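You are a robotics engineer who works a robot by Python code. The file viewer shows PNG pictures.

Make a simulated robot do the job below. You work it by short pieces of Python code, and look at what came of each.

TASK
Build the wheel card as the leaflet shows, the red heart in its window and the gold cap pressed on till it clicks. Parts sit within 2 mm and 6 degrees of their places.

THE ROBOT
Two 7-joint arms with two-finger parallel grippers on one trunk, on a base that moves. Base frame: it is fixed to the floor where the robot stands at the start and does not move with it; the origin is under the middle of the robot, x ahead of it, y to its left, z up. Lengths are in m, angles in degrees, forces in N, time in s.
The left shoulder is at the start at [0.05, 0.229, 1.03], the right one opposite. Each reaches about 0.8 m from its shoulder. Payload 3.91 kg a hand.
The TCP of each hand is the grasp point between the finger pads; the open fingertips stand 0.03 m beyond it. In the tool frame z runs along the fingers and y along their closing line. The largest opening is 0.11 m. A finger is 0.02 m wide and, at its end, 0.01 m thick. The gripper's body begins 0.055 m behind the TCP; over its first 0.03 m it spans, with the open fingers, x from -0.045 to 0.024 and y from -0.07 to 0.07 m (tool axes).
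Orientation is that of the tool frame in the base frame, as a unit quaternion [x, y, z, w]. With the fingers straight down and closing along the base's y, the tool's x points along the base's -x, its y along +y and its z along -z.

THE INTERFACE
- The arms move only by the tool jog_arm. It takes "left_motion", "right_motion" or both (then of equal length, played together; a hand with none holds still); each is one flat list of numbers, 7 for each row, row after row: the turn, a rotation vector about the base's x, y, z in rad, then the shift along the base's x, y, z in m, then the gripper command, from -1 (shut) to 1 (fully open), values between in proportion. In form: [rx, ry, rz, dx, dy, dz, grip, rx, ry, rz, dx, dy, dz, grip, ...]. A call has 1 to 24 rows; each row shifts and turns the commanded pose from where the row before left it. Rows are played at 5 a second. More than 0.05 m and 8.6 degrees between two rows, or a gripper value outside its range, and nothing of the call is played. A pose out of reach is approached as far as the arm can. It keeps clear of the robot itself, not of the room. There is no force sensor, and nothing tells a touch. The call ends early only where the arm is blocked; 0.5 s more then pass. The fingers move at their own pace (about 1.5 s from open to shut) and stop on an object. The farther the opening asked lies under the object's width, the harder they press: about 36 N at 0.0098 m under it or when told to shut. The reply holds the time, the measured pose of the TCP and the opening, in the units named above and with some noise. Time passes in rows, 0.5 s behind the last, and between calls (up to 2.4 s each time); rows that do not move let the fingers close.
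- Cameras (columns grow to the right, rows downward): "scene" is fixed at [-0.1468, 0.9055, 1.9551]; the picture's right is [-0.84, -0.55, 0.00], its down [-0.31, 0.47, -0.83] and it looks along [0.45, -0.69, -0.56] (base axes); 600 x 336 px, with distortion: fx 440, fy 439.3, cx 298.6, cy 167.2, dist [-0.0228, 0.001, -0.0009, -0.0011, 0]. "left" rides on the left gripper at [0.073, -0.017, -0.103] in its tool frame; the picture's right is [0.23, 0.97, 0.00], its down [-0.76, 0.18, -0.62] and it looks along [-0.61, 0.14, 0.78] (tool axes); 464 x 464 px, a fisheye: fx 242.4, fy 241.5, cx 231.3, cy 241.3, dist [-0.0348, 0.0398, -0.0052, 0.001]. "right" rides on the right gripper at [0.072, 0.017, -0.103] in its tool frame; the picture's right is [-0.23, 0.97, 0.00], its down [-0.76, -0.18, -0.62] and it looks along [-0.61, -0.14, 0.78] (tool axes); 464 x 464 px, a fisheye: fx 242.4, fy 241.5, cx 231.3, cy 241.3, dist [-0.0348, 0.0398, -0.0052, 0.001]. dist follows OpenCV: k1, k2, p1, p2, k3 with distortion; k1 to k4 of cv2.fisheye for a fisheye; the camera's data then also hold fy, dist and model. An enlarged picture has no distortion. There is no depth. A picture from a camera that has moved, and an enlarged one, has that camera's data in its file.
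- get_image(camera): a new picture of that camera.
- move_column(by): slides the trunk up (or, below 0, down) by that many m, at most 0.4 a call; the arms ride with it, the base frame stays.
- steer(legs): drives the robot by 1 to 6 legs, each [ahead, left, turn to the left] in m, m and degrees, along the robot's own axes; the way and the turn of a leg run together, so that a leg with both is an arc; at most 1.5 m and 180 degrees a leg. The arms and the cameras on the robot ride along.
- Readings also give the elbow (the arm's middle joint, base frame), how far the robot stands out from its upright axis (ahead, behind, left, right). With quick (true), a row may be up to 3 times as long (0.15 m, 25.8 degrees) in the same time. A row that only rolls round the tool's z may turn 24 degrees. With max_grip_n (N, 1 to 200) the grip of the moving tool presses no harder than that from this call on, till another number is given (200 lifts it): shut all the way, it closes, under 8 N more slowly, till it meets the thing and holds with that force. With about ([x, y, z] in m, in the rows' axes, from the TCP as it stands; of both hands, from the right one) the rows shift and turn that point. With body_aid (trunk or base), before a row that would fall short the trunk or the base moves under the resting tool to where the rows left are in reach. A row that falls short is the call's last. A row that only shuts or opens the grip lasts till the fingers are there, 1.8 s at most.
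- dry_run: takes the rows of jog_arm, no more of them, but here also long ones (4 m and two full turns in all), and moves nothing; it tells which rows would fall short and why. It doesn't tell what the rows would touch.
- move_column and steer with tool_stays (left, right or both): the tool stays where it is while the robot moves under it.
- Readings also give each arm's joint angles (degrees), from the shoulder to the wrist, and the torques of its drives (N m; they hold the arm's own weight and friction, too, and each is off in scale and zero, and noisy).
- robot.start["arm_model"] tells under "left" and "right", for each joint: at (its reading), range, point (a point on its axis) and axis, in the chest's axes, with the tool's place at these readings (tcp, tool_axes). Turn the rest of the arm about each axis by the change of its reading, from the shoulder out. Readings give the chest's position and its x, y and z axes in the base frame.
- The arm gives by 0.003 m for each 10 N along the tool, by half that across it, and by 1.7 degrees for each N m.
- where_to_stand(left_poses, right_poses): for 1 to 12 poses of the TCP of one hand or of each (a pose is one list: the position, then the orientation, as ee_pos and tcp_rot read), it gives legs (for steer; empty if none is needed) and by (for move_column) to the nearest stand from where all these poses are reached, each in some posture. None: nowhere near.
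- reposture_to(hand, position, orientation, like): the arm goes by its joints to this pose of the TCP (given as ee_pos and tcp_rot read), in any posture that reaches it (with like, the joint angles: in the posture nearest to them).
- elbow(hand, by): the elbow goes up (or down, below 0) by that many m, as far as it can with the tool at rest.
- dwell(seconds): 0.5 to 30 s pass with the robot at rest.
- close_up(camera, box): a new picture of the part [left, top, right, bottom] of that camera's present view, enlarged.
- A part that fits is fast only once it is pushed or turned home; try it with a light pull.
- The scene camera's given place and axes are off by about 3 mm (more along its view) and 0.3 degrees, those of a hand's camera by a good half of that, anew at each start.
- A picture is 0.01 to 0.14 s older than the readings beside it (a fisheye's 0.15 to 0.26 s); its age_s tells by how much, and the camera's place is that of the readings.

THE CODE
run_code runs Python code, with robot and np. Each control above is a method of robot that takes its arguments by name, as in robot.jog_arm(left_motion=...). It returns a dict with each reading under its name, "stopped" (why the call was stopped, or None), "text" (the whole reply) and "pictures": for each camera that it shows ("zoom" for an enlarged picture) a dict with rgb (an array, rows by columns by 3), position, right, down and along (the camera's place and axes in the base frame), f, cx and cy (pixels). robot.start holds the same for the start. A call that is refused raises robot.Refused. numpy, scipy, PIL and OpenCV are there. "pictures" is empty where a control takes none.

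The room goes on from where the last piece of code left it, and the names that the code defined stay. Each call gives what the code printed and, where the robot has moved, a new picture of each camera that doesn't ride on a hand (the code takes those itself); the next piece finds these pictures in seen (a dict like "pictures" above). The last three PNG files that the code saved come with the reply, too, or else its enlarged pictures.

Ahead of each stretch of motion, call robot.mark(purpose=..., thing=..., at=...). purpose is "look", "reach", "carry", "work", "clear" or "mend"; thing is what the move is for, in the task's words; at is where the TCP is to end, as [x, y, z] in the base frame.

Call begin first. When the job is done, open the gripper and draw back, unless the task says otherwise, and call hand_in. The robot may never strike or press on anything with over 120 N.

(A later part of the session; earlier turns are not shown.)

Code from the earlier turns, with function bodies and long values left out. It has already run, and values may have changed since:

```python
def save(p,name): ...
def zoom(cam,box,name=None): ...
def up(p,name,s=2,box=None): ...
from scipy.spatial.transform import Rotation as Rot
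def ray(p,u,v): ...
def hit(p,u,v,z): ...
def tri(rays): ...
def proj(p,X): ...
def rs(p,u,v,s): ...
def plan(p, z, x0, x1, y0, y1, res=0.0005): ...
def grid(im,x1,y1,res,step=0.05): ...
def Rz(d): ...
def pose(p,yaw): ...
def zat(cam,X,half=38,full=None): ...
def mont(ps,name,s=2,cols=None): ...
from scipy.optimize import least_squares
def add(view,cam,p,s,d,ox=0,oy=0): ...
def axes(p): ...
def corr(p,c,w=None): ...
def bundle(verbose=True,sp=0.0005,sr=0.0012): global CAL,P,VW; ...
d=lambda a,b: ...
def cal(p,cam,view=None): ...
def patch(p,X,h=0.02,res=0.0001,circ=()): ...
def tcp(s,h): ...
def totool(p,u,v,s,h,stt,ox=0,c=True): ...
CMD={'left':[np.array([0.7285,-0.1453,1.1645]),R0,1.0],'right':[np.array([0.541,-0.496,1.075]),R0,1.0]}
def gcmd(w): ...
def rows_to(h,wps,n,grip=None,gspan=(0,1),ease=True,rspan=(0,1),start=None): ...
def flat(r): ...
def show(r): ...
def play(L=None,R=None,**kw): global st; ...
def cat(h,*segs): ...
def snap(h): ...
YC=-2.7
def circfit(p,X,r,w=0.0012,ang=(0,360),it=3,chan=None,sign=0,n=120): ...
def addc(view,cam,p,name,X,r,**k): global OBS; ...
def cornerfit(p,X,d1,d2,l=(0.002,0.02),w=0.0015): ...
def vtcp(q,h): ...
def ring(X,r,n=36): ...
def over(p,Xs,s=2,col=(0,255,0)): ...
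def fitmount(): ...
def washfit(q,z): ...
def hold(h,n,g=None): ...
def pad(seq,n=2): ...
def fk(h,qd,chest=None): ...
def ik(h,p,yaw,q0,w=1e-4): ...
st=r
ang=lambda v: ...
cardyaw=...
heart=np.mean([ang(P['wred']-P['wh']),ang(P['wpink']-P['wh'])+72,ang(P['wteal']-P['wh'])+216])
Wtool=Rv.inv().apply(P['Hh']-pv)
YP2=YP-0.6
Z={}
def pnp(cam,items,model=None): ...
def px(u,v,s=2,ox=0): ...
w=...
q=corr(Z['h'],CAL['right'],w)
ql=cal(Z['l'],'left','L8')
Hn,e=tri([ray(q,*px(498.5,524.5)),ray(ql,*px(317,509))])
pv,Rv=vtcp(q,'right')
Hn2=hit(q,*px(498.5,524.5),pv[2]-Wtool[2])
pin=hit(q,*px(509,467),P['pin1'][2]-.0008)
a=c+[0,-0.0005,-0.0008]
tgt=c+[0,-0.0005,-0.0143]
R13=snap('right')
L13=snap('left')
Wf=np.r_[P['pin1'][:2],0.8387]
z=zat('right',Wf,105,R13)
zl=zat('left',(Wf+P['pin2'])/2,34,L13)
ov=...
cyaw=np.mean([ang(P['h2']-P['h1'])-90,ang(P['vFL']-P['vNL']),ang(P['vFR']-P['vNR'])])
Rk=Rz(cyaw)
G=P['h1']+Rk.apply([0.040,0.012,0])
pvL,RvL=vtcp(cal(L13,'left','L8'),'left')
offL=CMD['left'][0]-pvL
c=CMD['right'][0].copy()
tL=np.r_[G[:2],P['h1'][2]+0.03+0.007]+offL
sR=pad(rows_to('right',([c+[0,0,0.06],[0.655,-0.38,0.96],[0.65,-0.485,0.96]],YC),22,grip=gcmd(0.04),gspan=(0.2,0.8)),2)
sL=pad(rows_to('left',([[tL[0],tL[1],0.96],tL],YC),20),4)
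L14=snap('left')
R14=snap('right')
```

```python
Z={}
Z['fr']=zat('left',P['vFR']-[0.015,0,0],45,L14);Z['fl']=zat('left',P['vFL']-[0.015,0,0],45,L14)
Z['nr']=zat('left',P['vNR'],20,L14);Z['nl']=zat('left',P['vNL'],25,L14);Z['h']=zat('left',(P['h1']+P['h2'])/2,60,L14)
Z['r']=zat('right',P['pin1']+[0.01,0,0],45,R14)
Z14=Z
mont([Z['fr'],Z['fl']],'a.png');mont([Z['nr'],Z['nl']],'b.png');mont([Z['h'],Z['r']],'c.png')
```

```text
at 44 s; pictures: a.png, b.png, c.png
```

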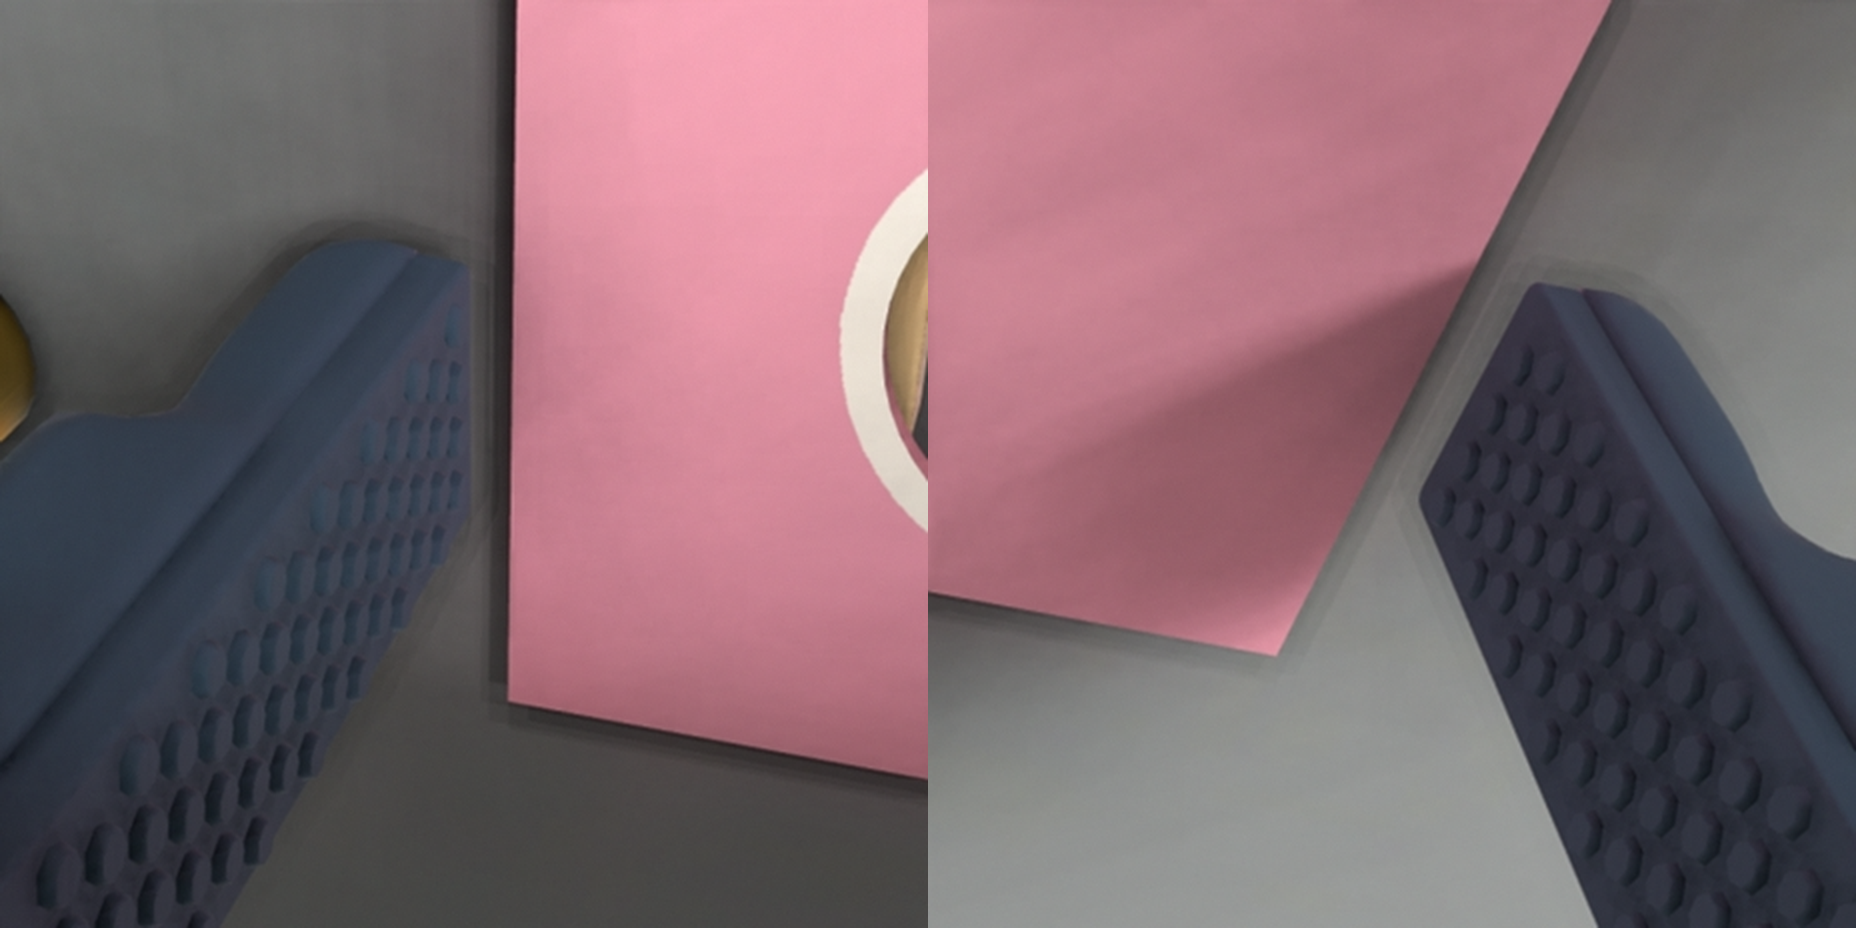

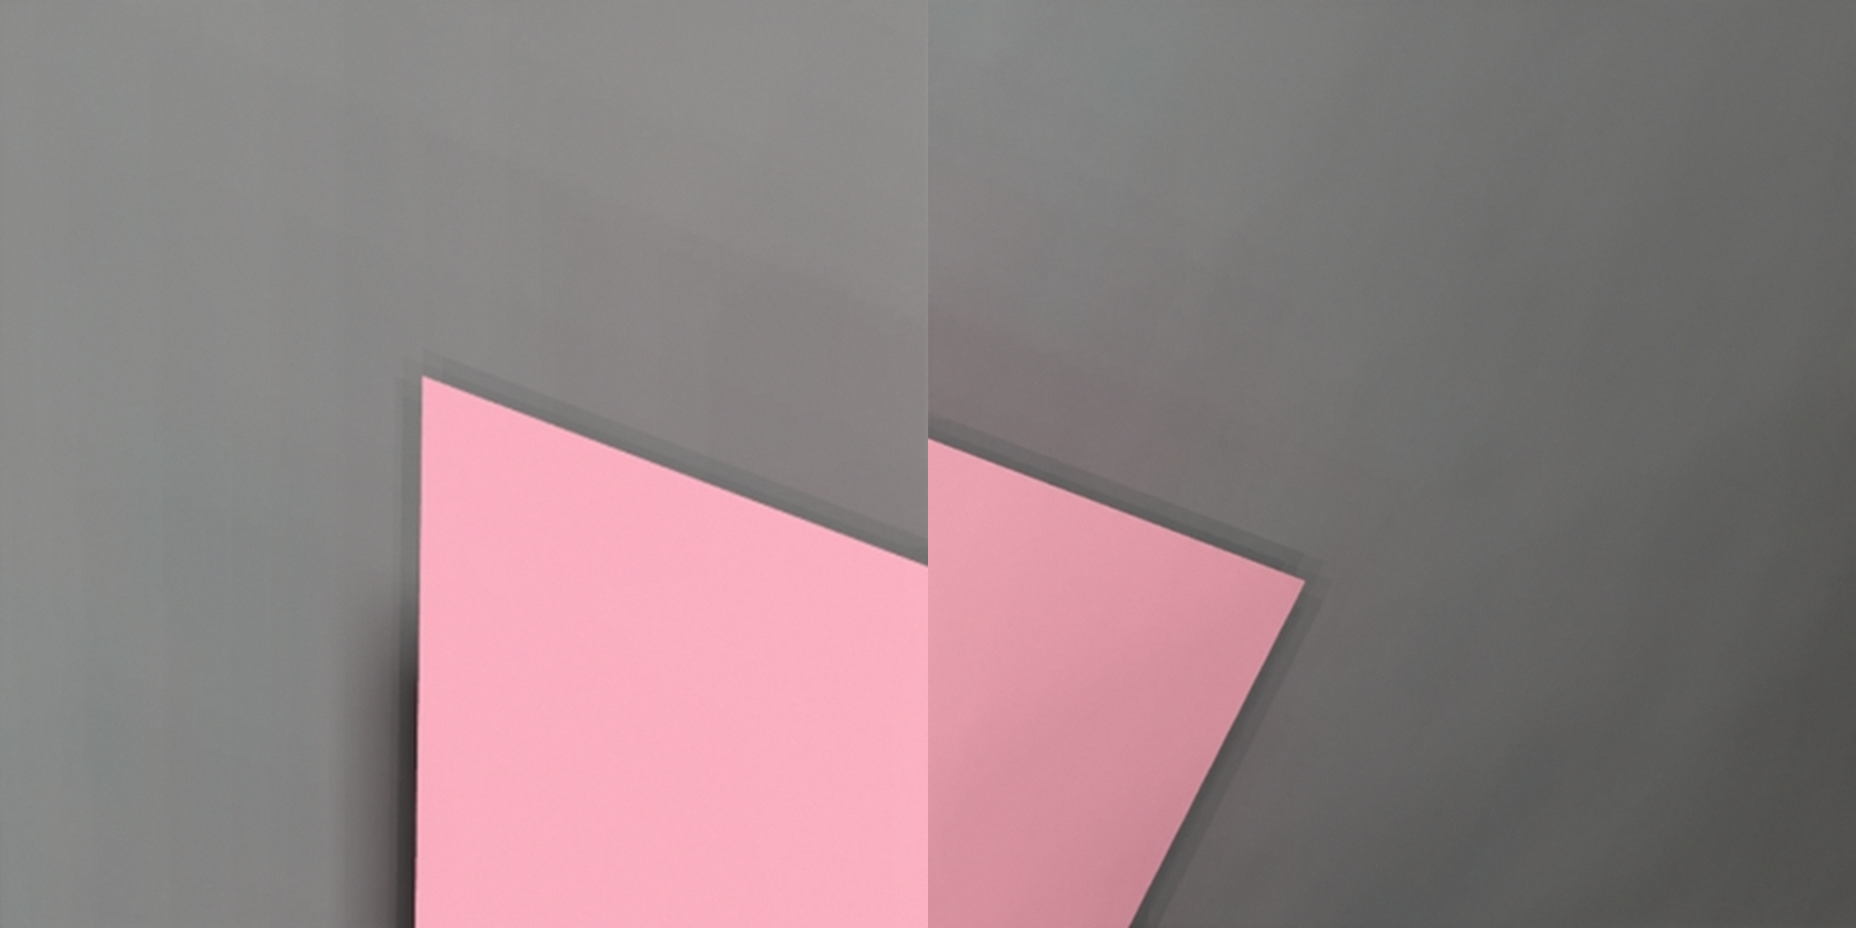

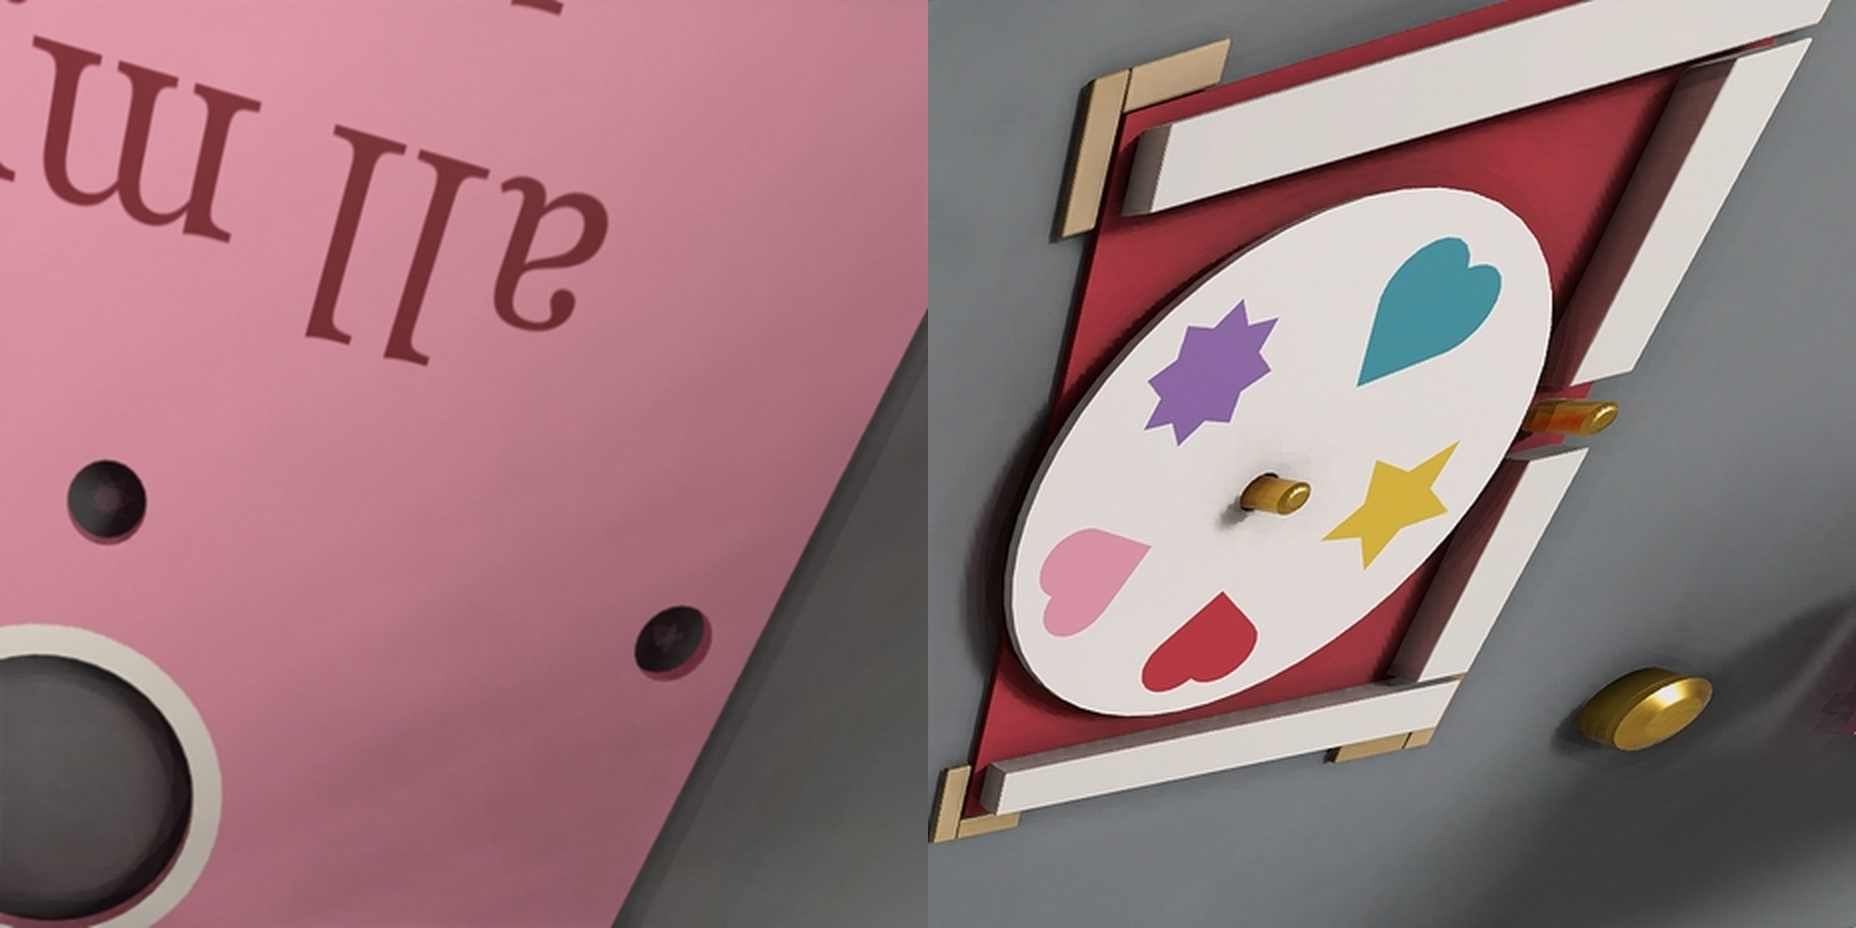

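```python
CM={k:np.array(v)/1000 for k,v in dict(vNR=(-70,-42,0),vNL=(-70,66,0),vFL=(70,66,0),vFR=(70,-42,0),h1=(0,0,0),h2=(0,58,0)).items()}
MK={k:P['h1']+Rk.apply(v) for k,v in CM.items()}
wl=pnp('left',[(Z['fr'],2,dict(vFR=(508,702)),0),(Z['fl'],2,dict(vFL=(1277,656)),928),(Z['nr'],2,dict(vNR=(422,376)),0),(Z['nl'],2,dict(vNL=(1305,580)),928),(Z['h'],2,dict(h1=(107,502.5),h2=(673,643.5)),0)],MK)
q=corr(L14,CAL['left'],wl);pv,Rv=vtcp(q,'left');print(pv,np.degrees((Rv*CMD['left'][1].inv()).as_rotvec()))
print('tcp in cover',Rk.inv().apply(pv-P['h1'])*1000)
for sx in (1,-1):
    for sy in (1,-1): print('tip',Rk.inv().apply(pv+Rv.apply([sx*.01,sy*.055,.03])-P['h1'])*1000)
for p,u,v,ox in [(Z['fr'],469,266,0),(Z['fr'],470,515,0),(Z['fl'],1533,281,928),(Z['fl'],1418,499,928)]:
    print('seen tip',Rk.inv().apply(hit(corr(p,CAL['left'],wl),*px(u,v,2,ox),pv[2]-.03)-P['h1'])*1000)
wR=pnp('right',[(Z['r'],2,dict(n1=(1171,125),n4=(1151,211),f1=(1007,773),f2=(997,812),pin1=(1297,495),pin2=(1606,413),a4=(1569,387),a3=(1630,371),b1=(1529,461),b2=(1588,448),a2=(1812,37),a1=(1736,60),f4=(1459,679),f3=(1432,726),cNR=(1124,114)),928)])
qr=corr(Z['r'],CAL['right'],wR)
a,b,c_=[hit(qr,*px(u,v,2,928),0.8387) for u,v in [(1223,591),(1357,387),(1152,545)]]
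print('wheel angle',ang(a-b),'vs',ang(P['wred']-P['wteal'])-heart+cardyaw, ang(c_-b),ang(P['wpink']-P['wteal'])-heart+cardyaw,a-P['pin1'],b-P['pin1'],c_-P['pin1'])
```

```text
pnp [-0.0207  0.5455 -1.1324] [ 0.1091  0.1637 -0.0048] res [ 0.2 -0.6 -0.1 -0.1 -0.1 -0.  -0.   0.   0.1  0.4  0.3  0.2]
[ 0.7379 -0.0583  0.8759] [-0.161   0.1253 -0.0108]
tcp in cover [39.55   12.2999 35.7599]
tip [29.448  67.2051  5.6206]
tip [ 29.529  -42.7944   5.9406]
tip [49.448  67.2197  5.5795]
tip [ 49.529  -42.7798   5.8996]
seen tip [ 30.1171 -43.4149   5.7599]
seen tip [ 49.5358 -43.3688   5.7599]
seen tip [29.6796 67.4199  5.7599]
seen tip [48.8955 67.4863  5.7599]
pnp [ 1.3515 -0.1723 -0.013 ] [-0.1799 -0.1981 -0.139 ] res [ 0.9 -0.5 -0.3  0.6 -0.7 -0.1 -0.9  1.2  0.2  1.6 -1.1  2.6 -0.  -0.9
  0.4 -0.3  0.1 -0.4 -0.  -0.5 -0.9  0.2 -0.1 -0.8  0.   0.   1.1 -0.2
  1.3  0.5]
wheel angle -20.91630649461919 vs -20.536462153763146 -57.33862538652695 -56.61460583766189 [ 0.0202 -0.0012 -0.0093] [-0.0156  0.0125 -0.0093] [ 0.005  -0.0196 -0.0093]
at 44 s; pictures: none, as the robot has not moved
```

```python
tgt=CMD['left'][0]+[0.0003,-0.0001,-0.011]
play(L=pad(rows_to('left',([tgt],YC),5),2))
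L15=snap('left')
Z={}
Z['fr']=zat('left',P['vFR']-[0.015,0,0],45,L15);Z['fl']=zat('left',P['vFL']-[0.015,0,0],45,L15)
mont([Z['fr'],Z['fl']],'a.png')
```

```text
t 45.2 stopped None
left [ 0.7381 -0.0596  0.8671] cmd [ 0.7387 -0.0587  0.8669] open 0.11 roterr [-0.11  0.   -0.05] [108.9, 32.8, -113.0, 88.0, -73.3, 78.4, -132.5] [13.28, -1.65, 5.17, -1.62, 0.24, 0.08, 0.17]
right [ 0.651  -0.4858  0.9601] cmd [ 0.65  -0.485  0.96 ] open 0.0403 roterr [ 0.11 -0.   -0.16] [118.8, 56.3, -104.0, 107.0, -71.9, 95.1, -127.6] [10.82, -3.29, 5.76, -1.85, 0.02, -0.02, -0.01]
left cam [ 0.6661 -0.0722  0.9698] in tool(meas) [ 0.0713 -0.0162 -0.1027] in tool(cmd) [ 0.0719 -0.017  -0.1029] along [-0.6085  0.1387  0.7813]
at 45 s; pictures: scene, a.png
```

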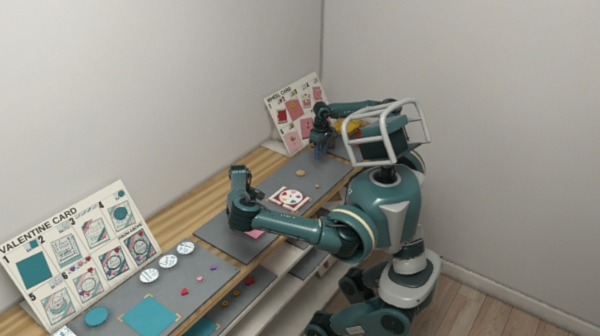

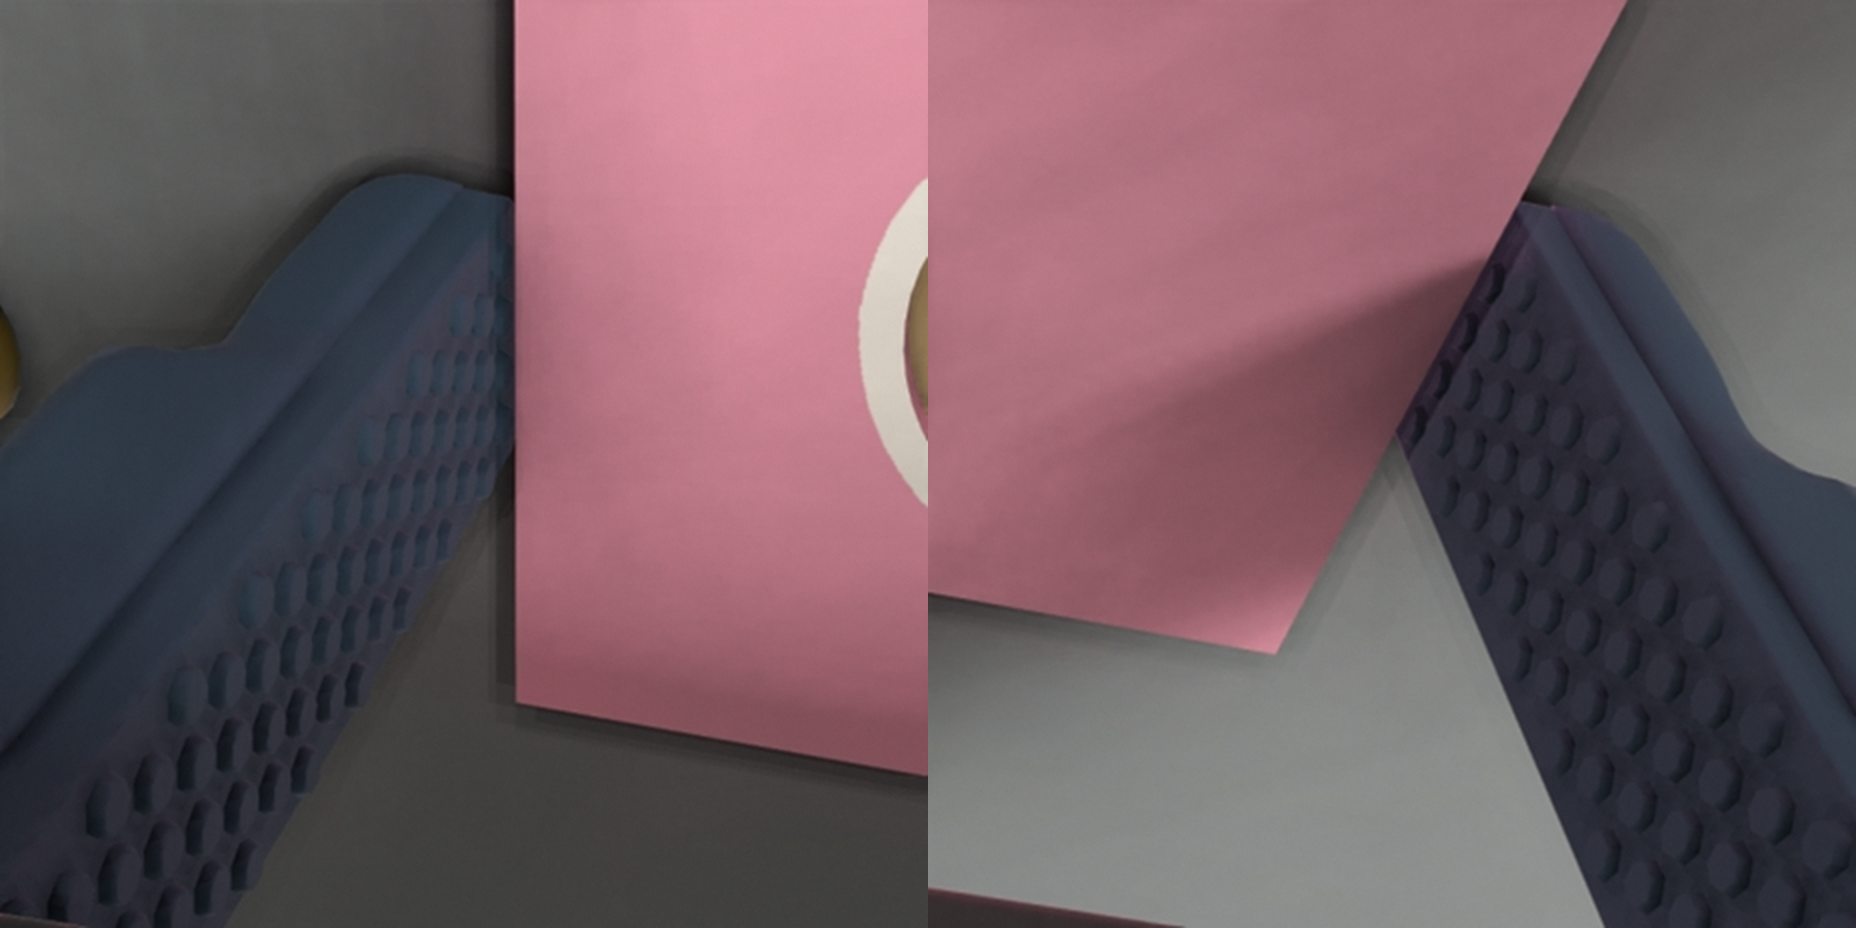

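```python
robot.mark(purpose='reach',thing='pink cover',at=list(map(float,CMD['left'][0])))
play(L=hold('left',1,-1.0),max_grip_n=22)
assert 0.104<st['left_opening']<0.1095
c=CMD['left'][0].copy()
tgt=c+(P['pin1']+[0,0,0.011]-P['h1'])
robot.mark(purpose='carry',thing='pink cover',at=[float(tgt[0]),float(tgt[1]),0.87])
play(L=pad(rows_to('left',([c+[0,0,0.06],[0.72,-0.16,0.925],[tgt[0],tgt[1],0.935],tgt],YC),15),3))
L16=snap('left');R16=snap('right')
up(L16,'a.png',2);up(R16,'b.png',2)
```

```text
t 45.8 stopped None
left [ 0.7381 -0.0595  0.8672] cmd [ 0.7387 -0.0587  0.8669] open 0.1071 roterr [-0.11  0.   -0.05] [108.9, 32.9, -113.0, 87.9, -73.3, 78.4, -132.5] [13.32, -1.93, 5.22, -1.68, 0.23, 0.07, 0.17]
right [ 0.651  -0.4858  0.9601] cmd [ 0.65  -0.485  0.96 ] open 0.0403 roterr [ 0.11 -0.   -0.16] [118.8, 56.3, -104.0, 107.0, -71.9, 95.1, -127.6] [10.82, -3.2, 5.79, -1.88, 0.02, -0.01, -0.01]
t 49.5 stopped None
left [ 0.7039 -0.2648  0.886 ] cmd [ 0.7053 -0.2656  0.8857] open 0.107 roterr [-0.11  0.   -0.05] [108.6, 3.1, -107.7, 75.3, -67.5, 79.3, -115.6] [13.9, 0.8, 4.83, -2.13, 0.24, 0.12, 0.17]
right [ 0.651  -0.4858  0.9601] cmd [ 0.65  -0.485  0.96 ] open 0.0403 roterr [ 0.11 -0.   -0.16] [118.9, 56.3, -104.0, 107.0, -71.9, 95.1, -127.6] [10.88, -3.13, 5.8, -1.87, 0.02, -0.02, -0.01]
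left cam [ 0.6323 -0.2779  0.989 ] in tool(meas) [ 0.0709 -0.0167 -0.103 ] in tool(cmd) [ 0.0724 -0.0158 -0.1033] along [-0.6085  0.1361  0.7819]
right cam [ 0.579  -0.4665  1.0638] in tool(meas) [ 0.0729  0.0159 -0.1037] in tool(cmd) [ 0.0718  0.0151 -0.1038] along [-0.6058 -0.1391  0.7834]
at 50 s; pictures: scene, a.png, b.png
```

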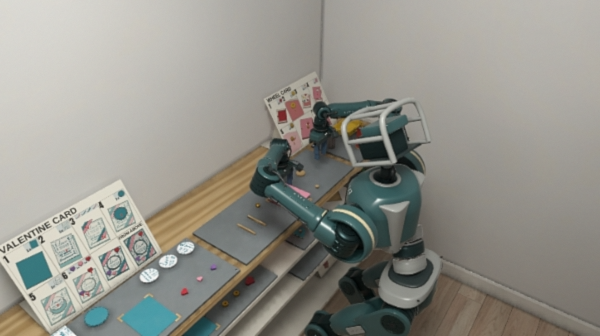

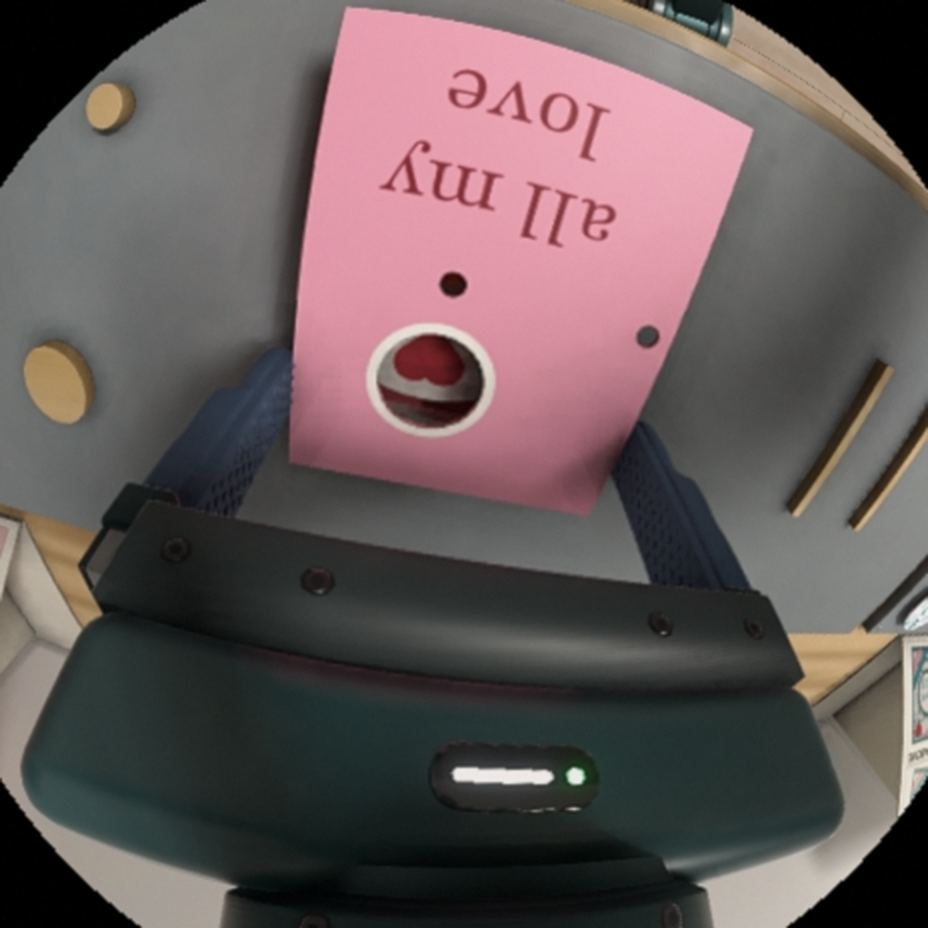

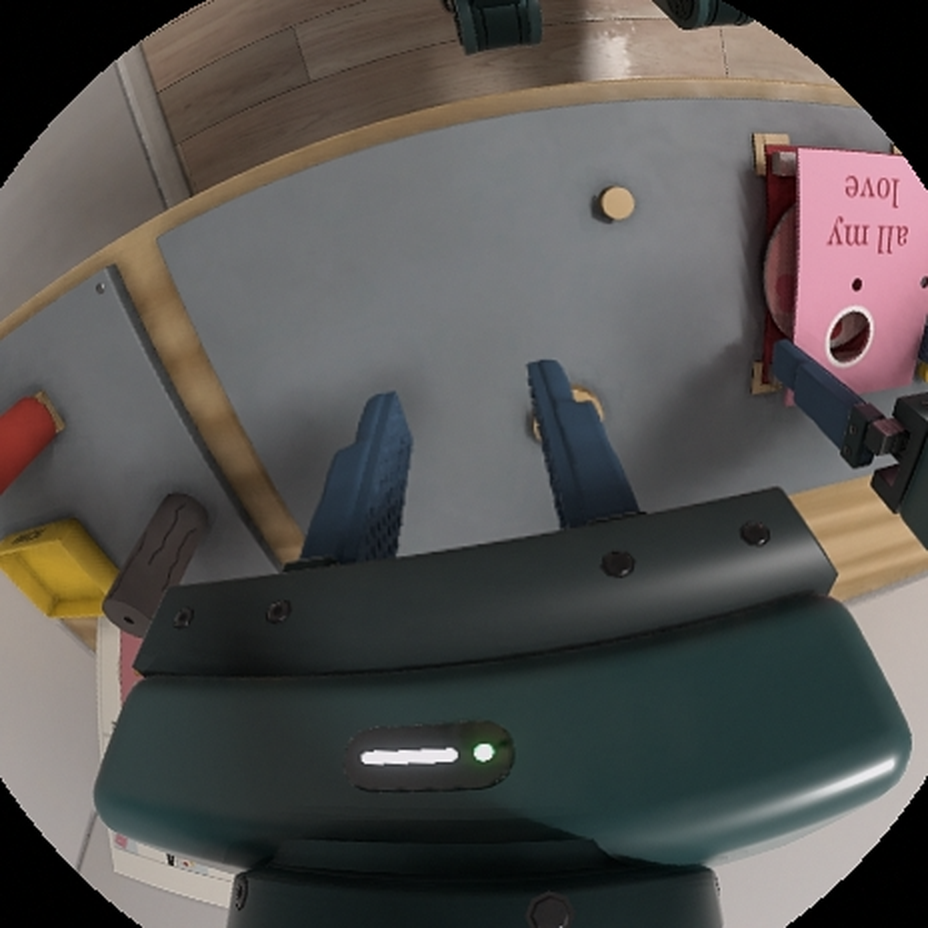

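```python
Hc=P['pin1']+[0,0,.011];M={k:Hc+Rk.apply(v) for k,v in CM.items()}
Z={}
Z['h1']=zat('left',M['h1'],20,L16);Z['h2']=zat('left',M['h2'],20,L16)
Z['fr']=zat('left',M['vFR'],20,L16);Z['fl']=zat('left',M['vFL'],20,L16);Z['nr']=zat('left',M['vNR'],20,L16);Z['nl']=zat('left',M['vNL'],20,L16)
Z['r1']=zat('right',M['h1']+[0.012,-0.01,-0.005],38,R16);Z['r2']=zat('right',M['vNR']+[0.0,0.02,-0.005],24,R16)
def gam(p,g=0.55): return (255*(p['rgb']/255.)**g).astype(np.uint8)
mont([gam(Z['h1']),gam(Z['h2'])],'a.png');mont([Z[k] for k in('fr','fl','nr','nl')],'b.png',1);mont([gam(Z['r1'],.75),gam(Z['r2'],.75)],'c.png')
```

```text
at 50 s; pictures: a.png, b.png, c.png
```

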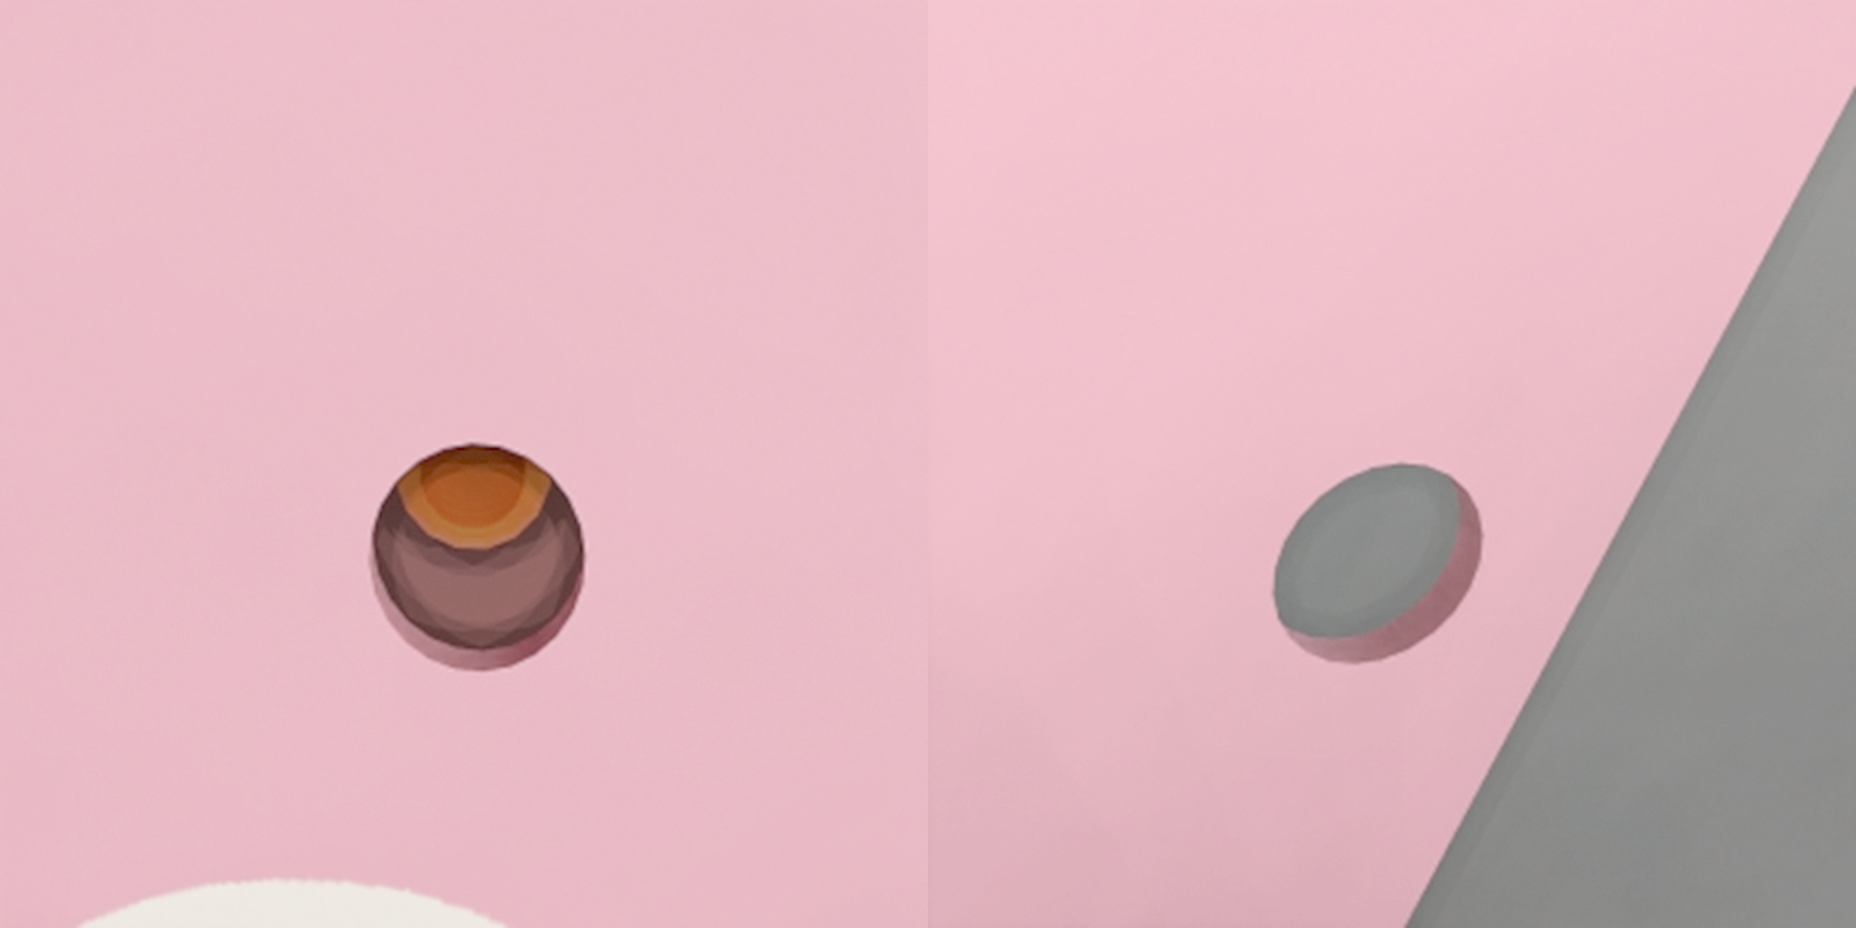

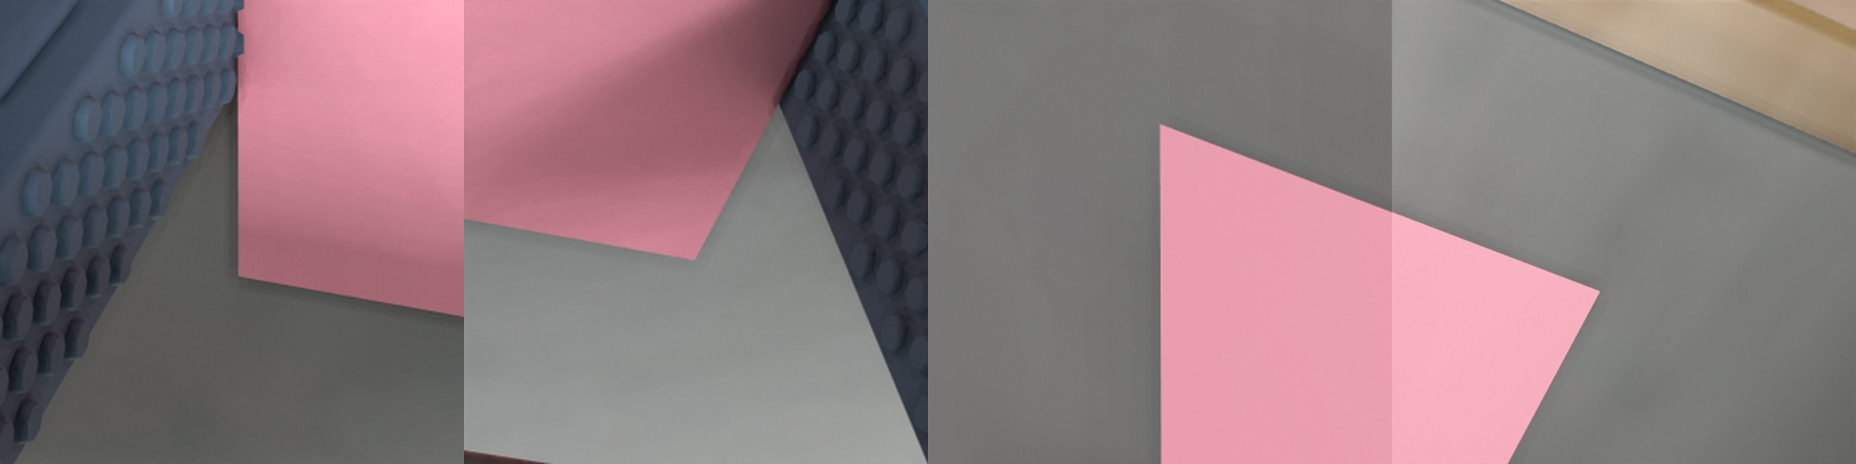

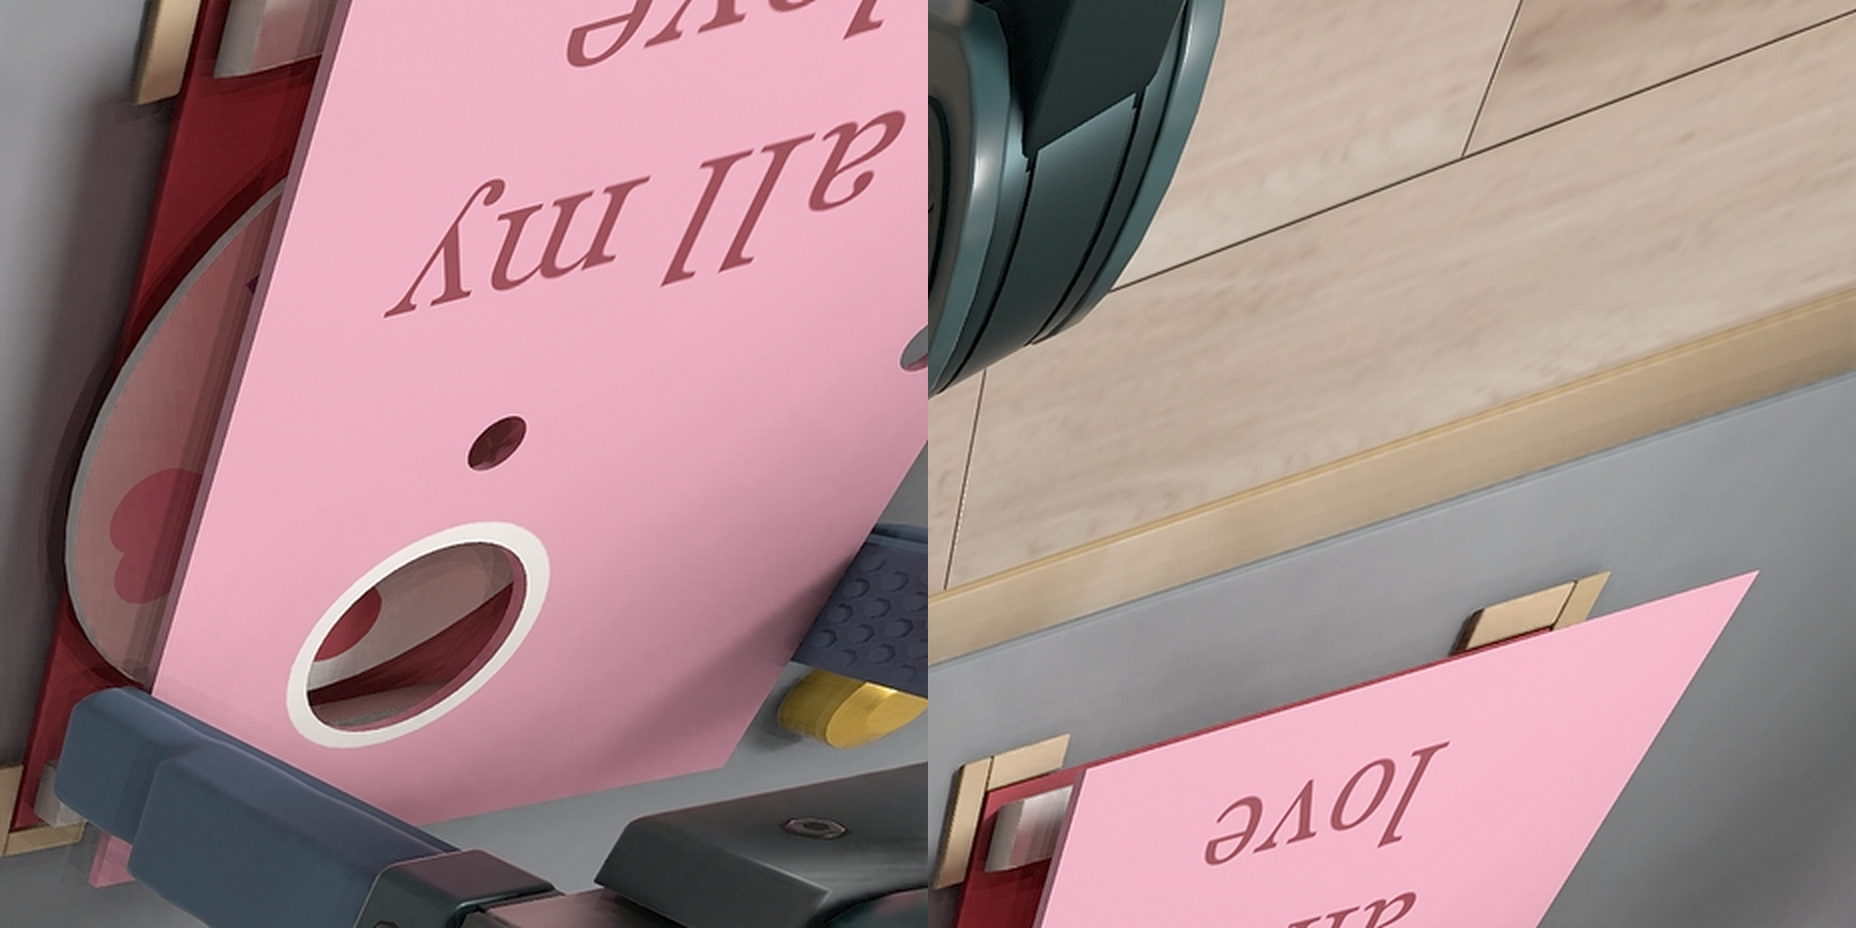

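```python
def coverfit(Lobs,Robs,wR0):
    ob=[]
    for cam,items in (('left',Lobs),('right',Robs)):
        for p,s,dct,ox in items:
            for k,(u,v) in dct.items(): ob.append((cam,p,k,)+px(u,v,s,ox))
    EX=dict(rim1=P['pin1']-[0,0,.0008],rim2=P['pin2']-[0,0,.0008])
    def pose(x): return P['pin1']+x[:3],Rot.from_rotvec(x[3:6])*Rz(cardyaw)
    def f(x):
        t,R_=pose(x);res=[]
        for cam,p,k,u,v in ob:
            X=t+R_.apply(CM[k]) if k in CM else EX[k] if k in EX else P[k]
            res.append((proj(corr(p,CAL[cam],x[6:12] if cam=='left' else x[12:18]),X)-[u,v])/(1.0 if cam=='left' else 0.7))
        return np.r_[np.concatenate(res),x[6:9]/.001,x[9:12]/.003,(x[12:15]-wR0[:3])/.00015,(x[15:18]-wR0[3:])/.0003]
    s=least_squares(f,np.r_[0,0,.01,np.zeros(9),wR0],x_scale=.001,loss='soft_l1');x=s.x
    t,R_=pose(x);print('res',s.fun[:-12].round(1));print('left corr',x[6:9]*1000,np.degrees(x[9:12]))
    print('h1-pin1',(t-P['pin1'])*1000,'h2-pin2',(t+R_.apply(CM['h2'])-P['pin2'])*1000,'rot',np.degrees(x[3:6]))
    return t,R_,x
t,R_,x=coverfit([(Z['h1'],2,dict(h1=(478,557),rim1=(474,467)),0),(Z['h2'],2,dict(h2=(1378,563)),928),(Z['fr'],1,dict(vFR=(238,276)),0),(Z['fl'],1,dict(vFL=(695,260)),464),(Z['nr'],1,dict(vNR=(1160,124)),928),(Z['nl'],1,dict(vNL=(1600,291)),1392)],
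 [(Z['r1'],2,dict(h1=(497,443),vFL=(724,767),vFR=(100,886)),0),(Z['r2'],2,dict(vNR=(1086,769),vNL=(1760,570),cNR=(985,792),jNL=(1610,571)),928)],wR)
q=corr(Z['h1'],CAL['left'],x[6:12]);pv,Rv=vtcp(q,'left');print('tcp in cover',R_.inv().apply(pv-t)*1000,np.degrees((Rv*CMD['left'][1].inv()).as_rotvec()),'pins yaw',ang(P['pin2']-P['pin1'])-90,cardyaw)
q2=dict(q);q2['rgb']=gam(q)
mont([over(q2,[ring(t,.0037),ring(P['pin1'],.002),ring(P['pin1']-[0,0,.0008],.003)],4)[700:1400,600:1300]],'a.png',1)
```

```text
res [-0.3  0.6  0.4 -0.5  0.   0.5  0.3 -0.1 -0.3  0.2  0.2 -0.  -0.4 -0.8
  0.8 -0.8  0.5 -1.6 -1.7 -0.5  1.2  0.1 -0.7  0.1  1.2  1.9 -0.9 -1.4]
left corr [-0.1722 -0.4734 -0.2866] [ 0.0937  0.0383 -0.0183]
h1-pin1 [-0.1146  0.2988 11.9041] h2-pin2 [ 0.0362  0.4144 15.7925] rot [ 0.174  -0.1101 -0.0133]
tcp in cover [39.9746 12.1712 25.2856] [-0.1667  0.026  -0.1827] pins yaw -2.615478379079562 -2.7459038426915527
at 50 s; pictures: a.png
```

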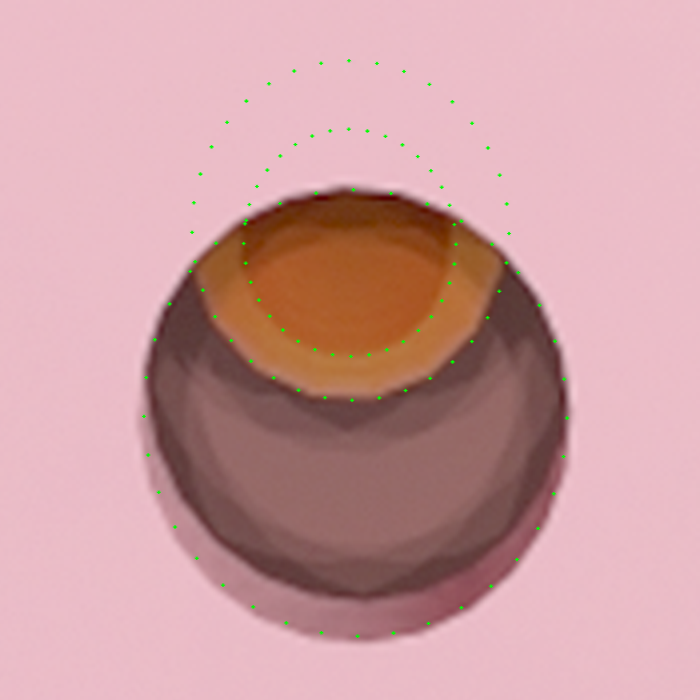

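```python
tgt=CMD['left'][0]+[0.0,-0.0003,-0.0117]
play(L=pad(rows_to('left',([tgt],YC),6),2))
L17=snap('left');R17=snap('right')
M={k:P['pin1']+Rk.apply(v) for k,v in CM.items()}
Z={}
Z['h1']=zat('left',M['h1'],20,L17);Z['h2']=zat('left',M['h2'],20,L17)
Z['r1']=zat('right',M['h1']+[0.012,0.005,-0.005],40,R17);Z['r2']=zat('right',M['vNR']+[0.0,0.02,-0.005],24,R17)
mont([gam(Z['h1']),gam(Z['h2'])],'a.png');mont([gam(Z['r1'],.75),gam(Z['r2'],.75)],'c.png')
```

```text
t 51.2 stopped None
left [ 0.7051 -0.2656  0.873 ] cmd [ 0.7053 -0.2659  0.874 ] open 0.107 roterr [-0.11  0.   -0.05] [107.4, 2.9, -108.3, 75.3, -68.3, 78.3, -115.4] [13.82, 0.85, 4.79, -2.21, 0.21, 0.09, 0.18]
right [ 0.651  -0.4858  0.9601] cmd [ 0.65  -0.485  0.96 ] open 0.0403 roterr [ 0.11 -0.   -0.16] [118.9, 56.3, -104.0, 107.0, -71.9, 95.1, -127.6] [10.8, -3.28, 5.75, -1.85, 0.02, -0.03, -0.01]
left cam [ 0.6329 -0.2781  0.9762] in tool(meas) [ 0.0715 -0.0162 -0.1032] in tool(cmd) [ 0.0718 -0.0156 -0.1022] along [-0.6076  0.1368  0.7824]
right cam [ 0.579  -0.4665  1.0638] in tool(meas) [ 0.0729  0.0159 -0.1037] in tool(cmd) [ 0.0718  0.0151 -0.1038] along [-0.6058 -0.1391  0.7834]
at 51 s; pictures: scene, a.png, c.png
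```

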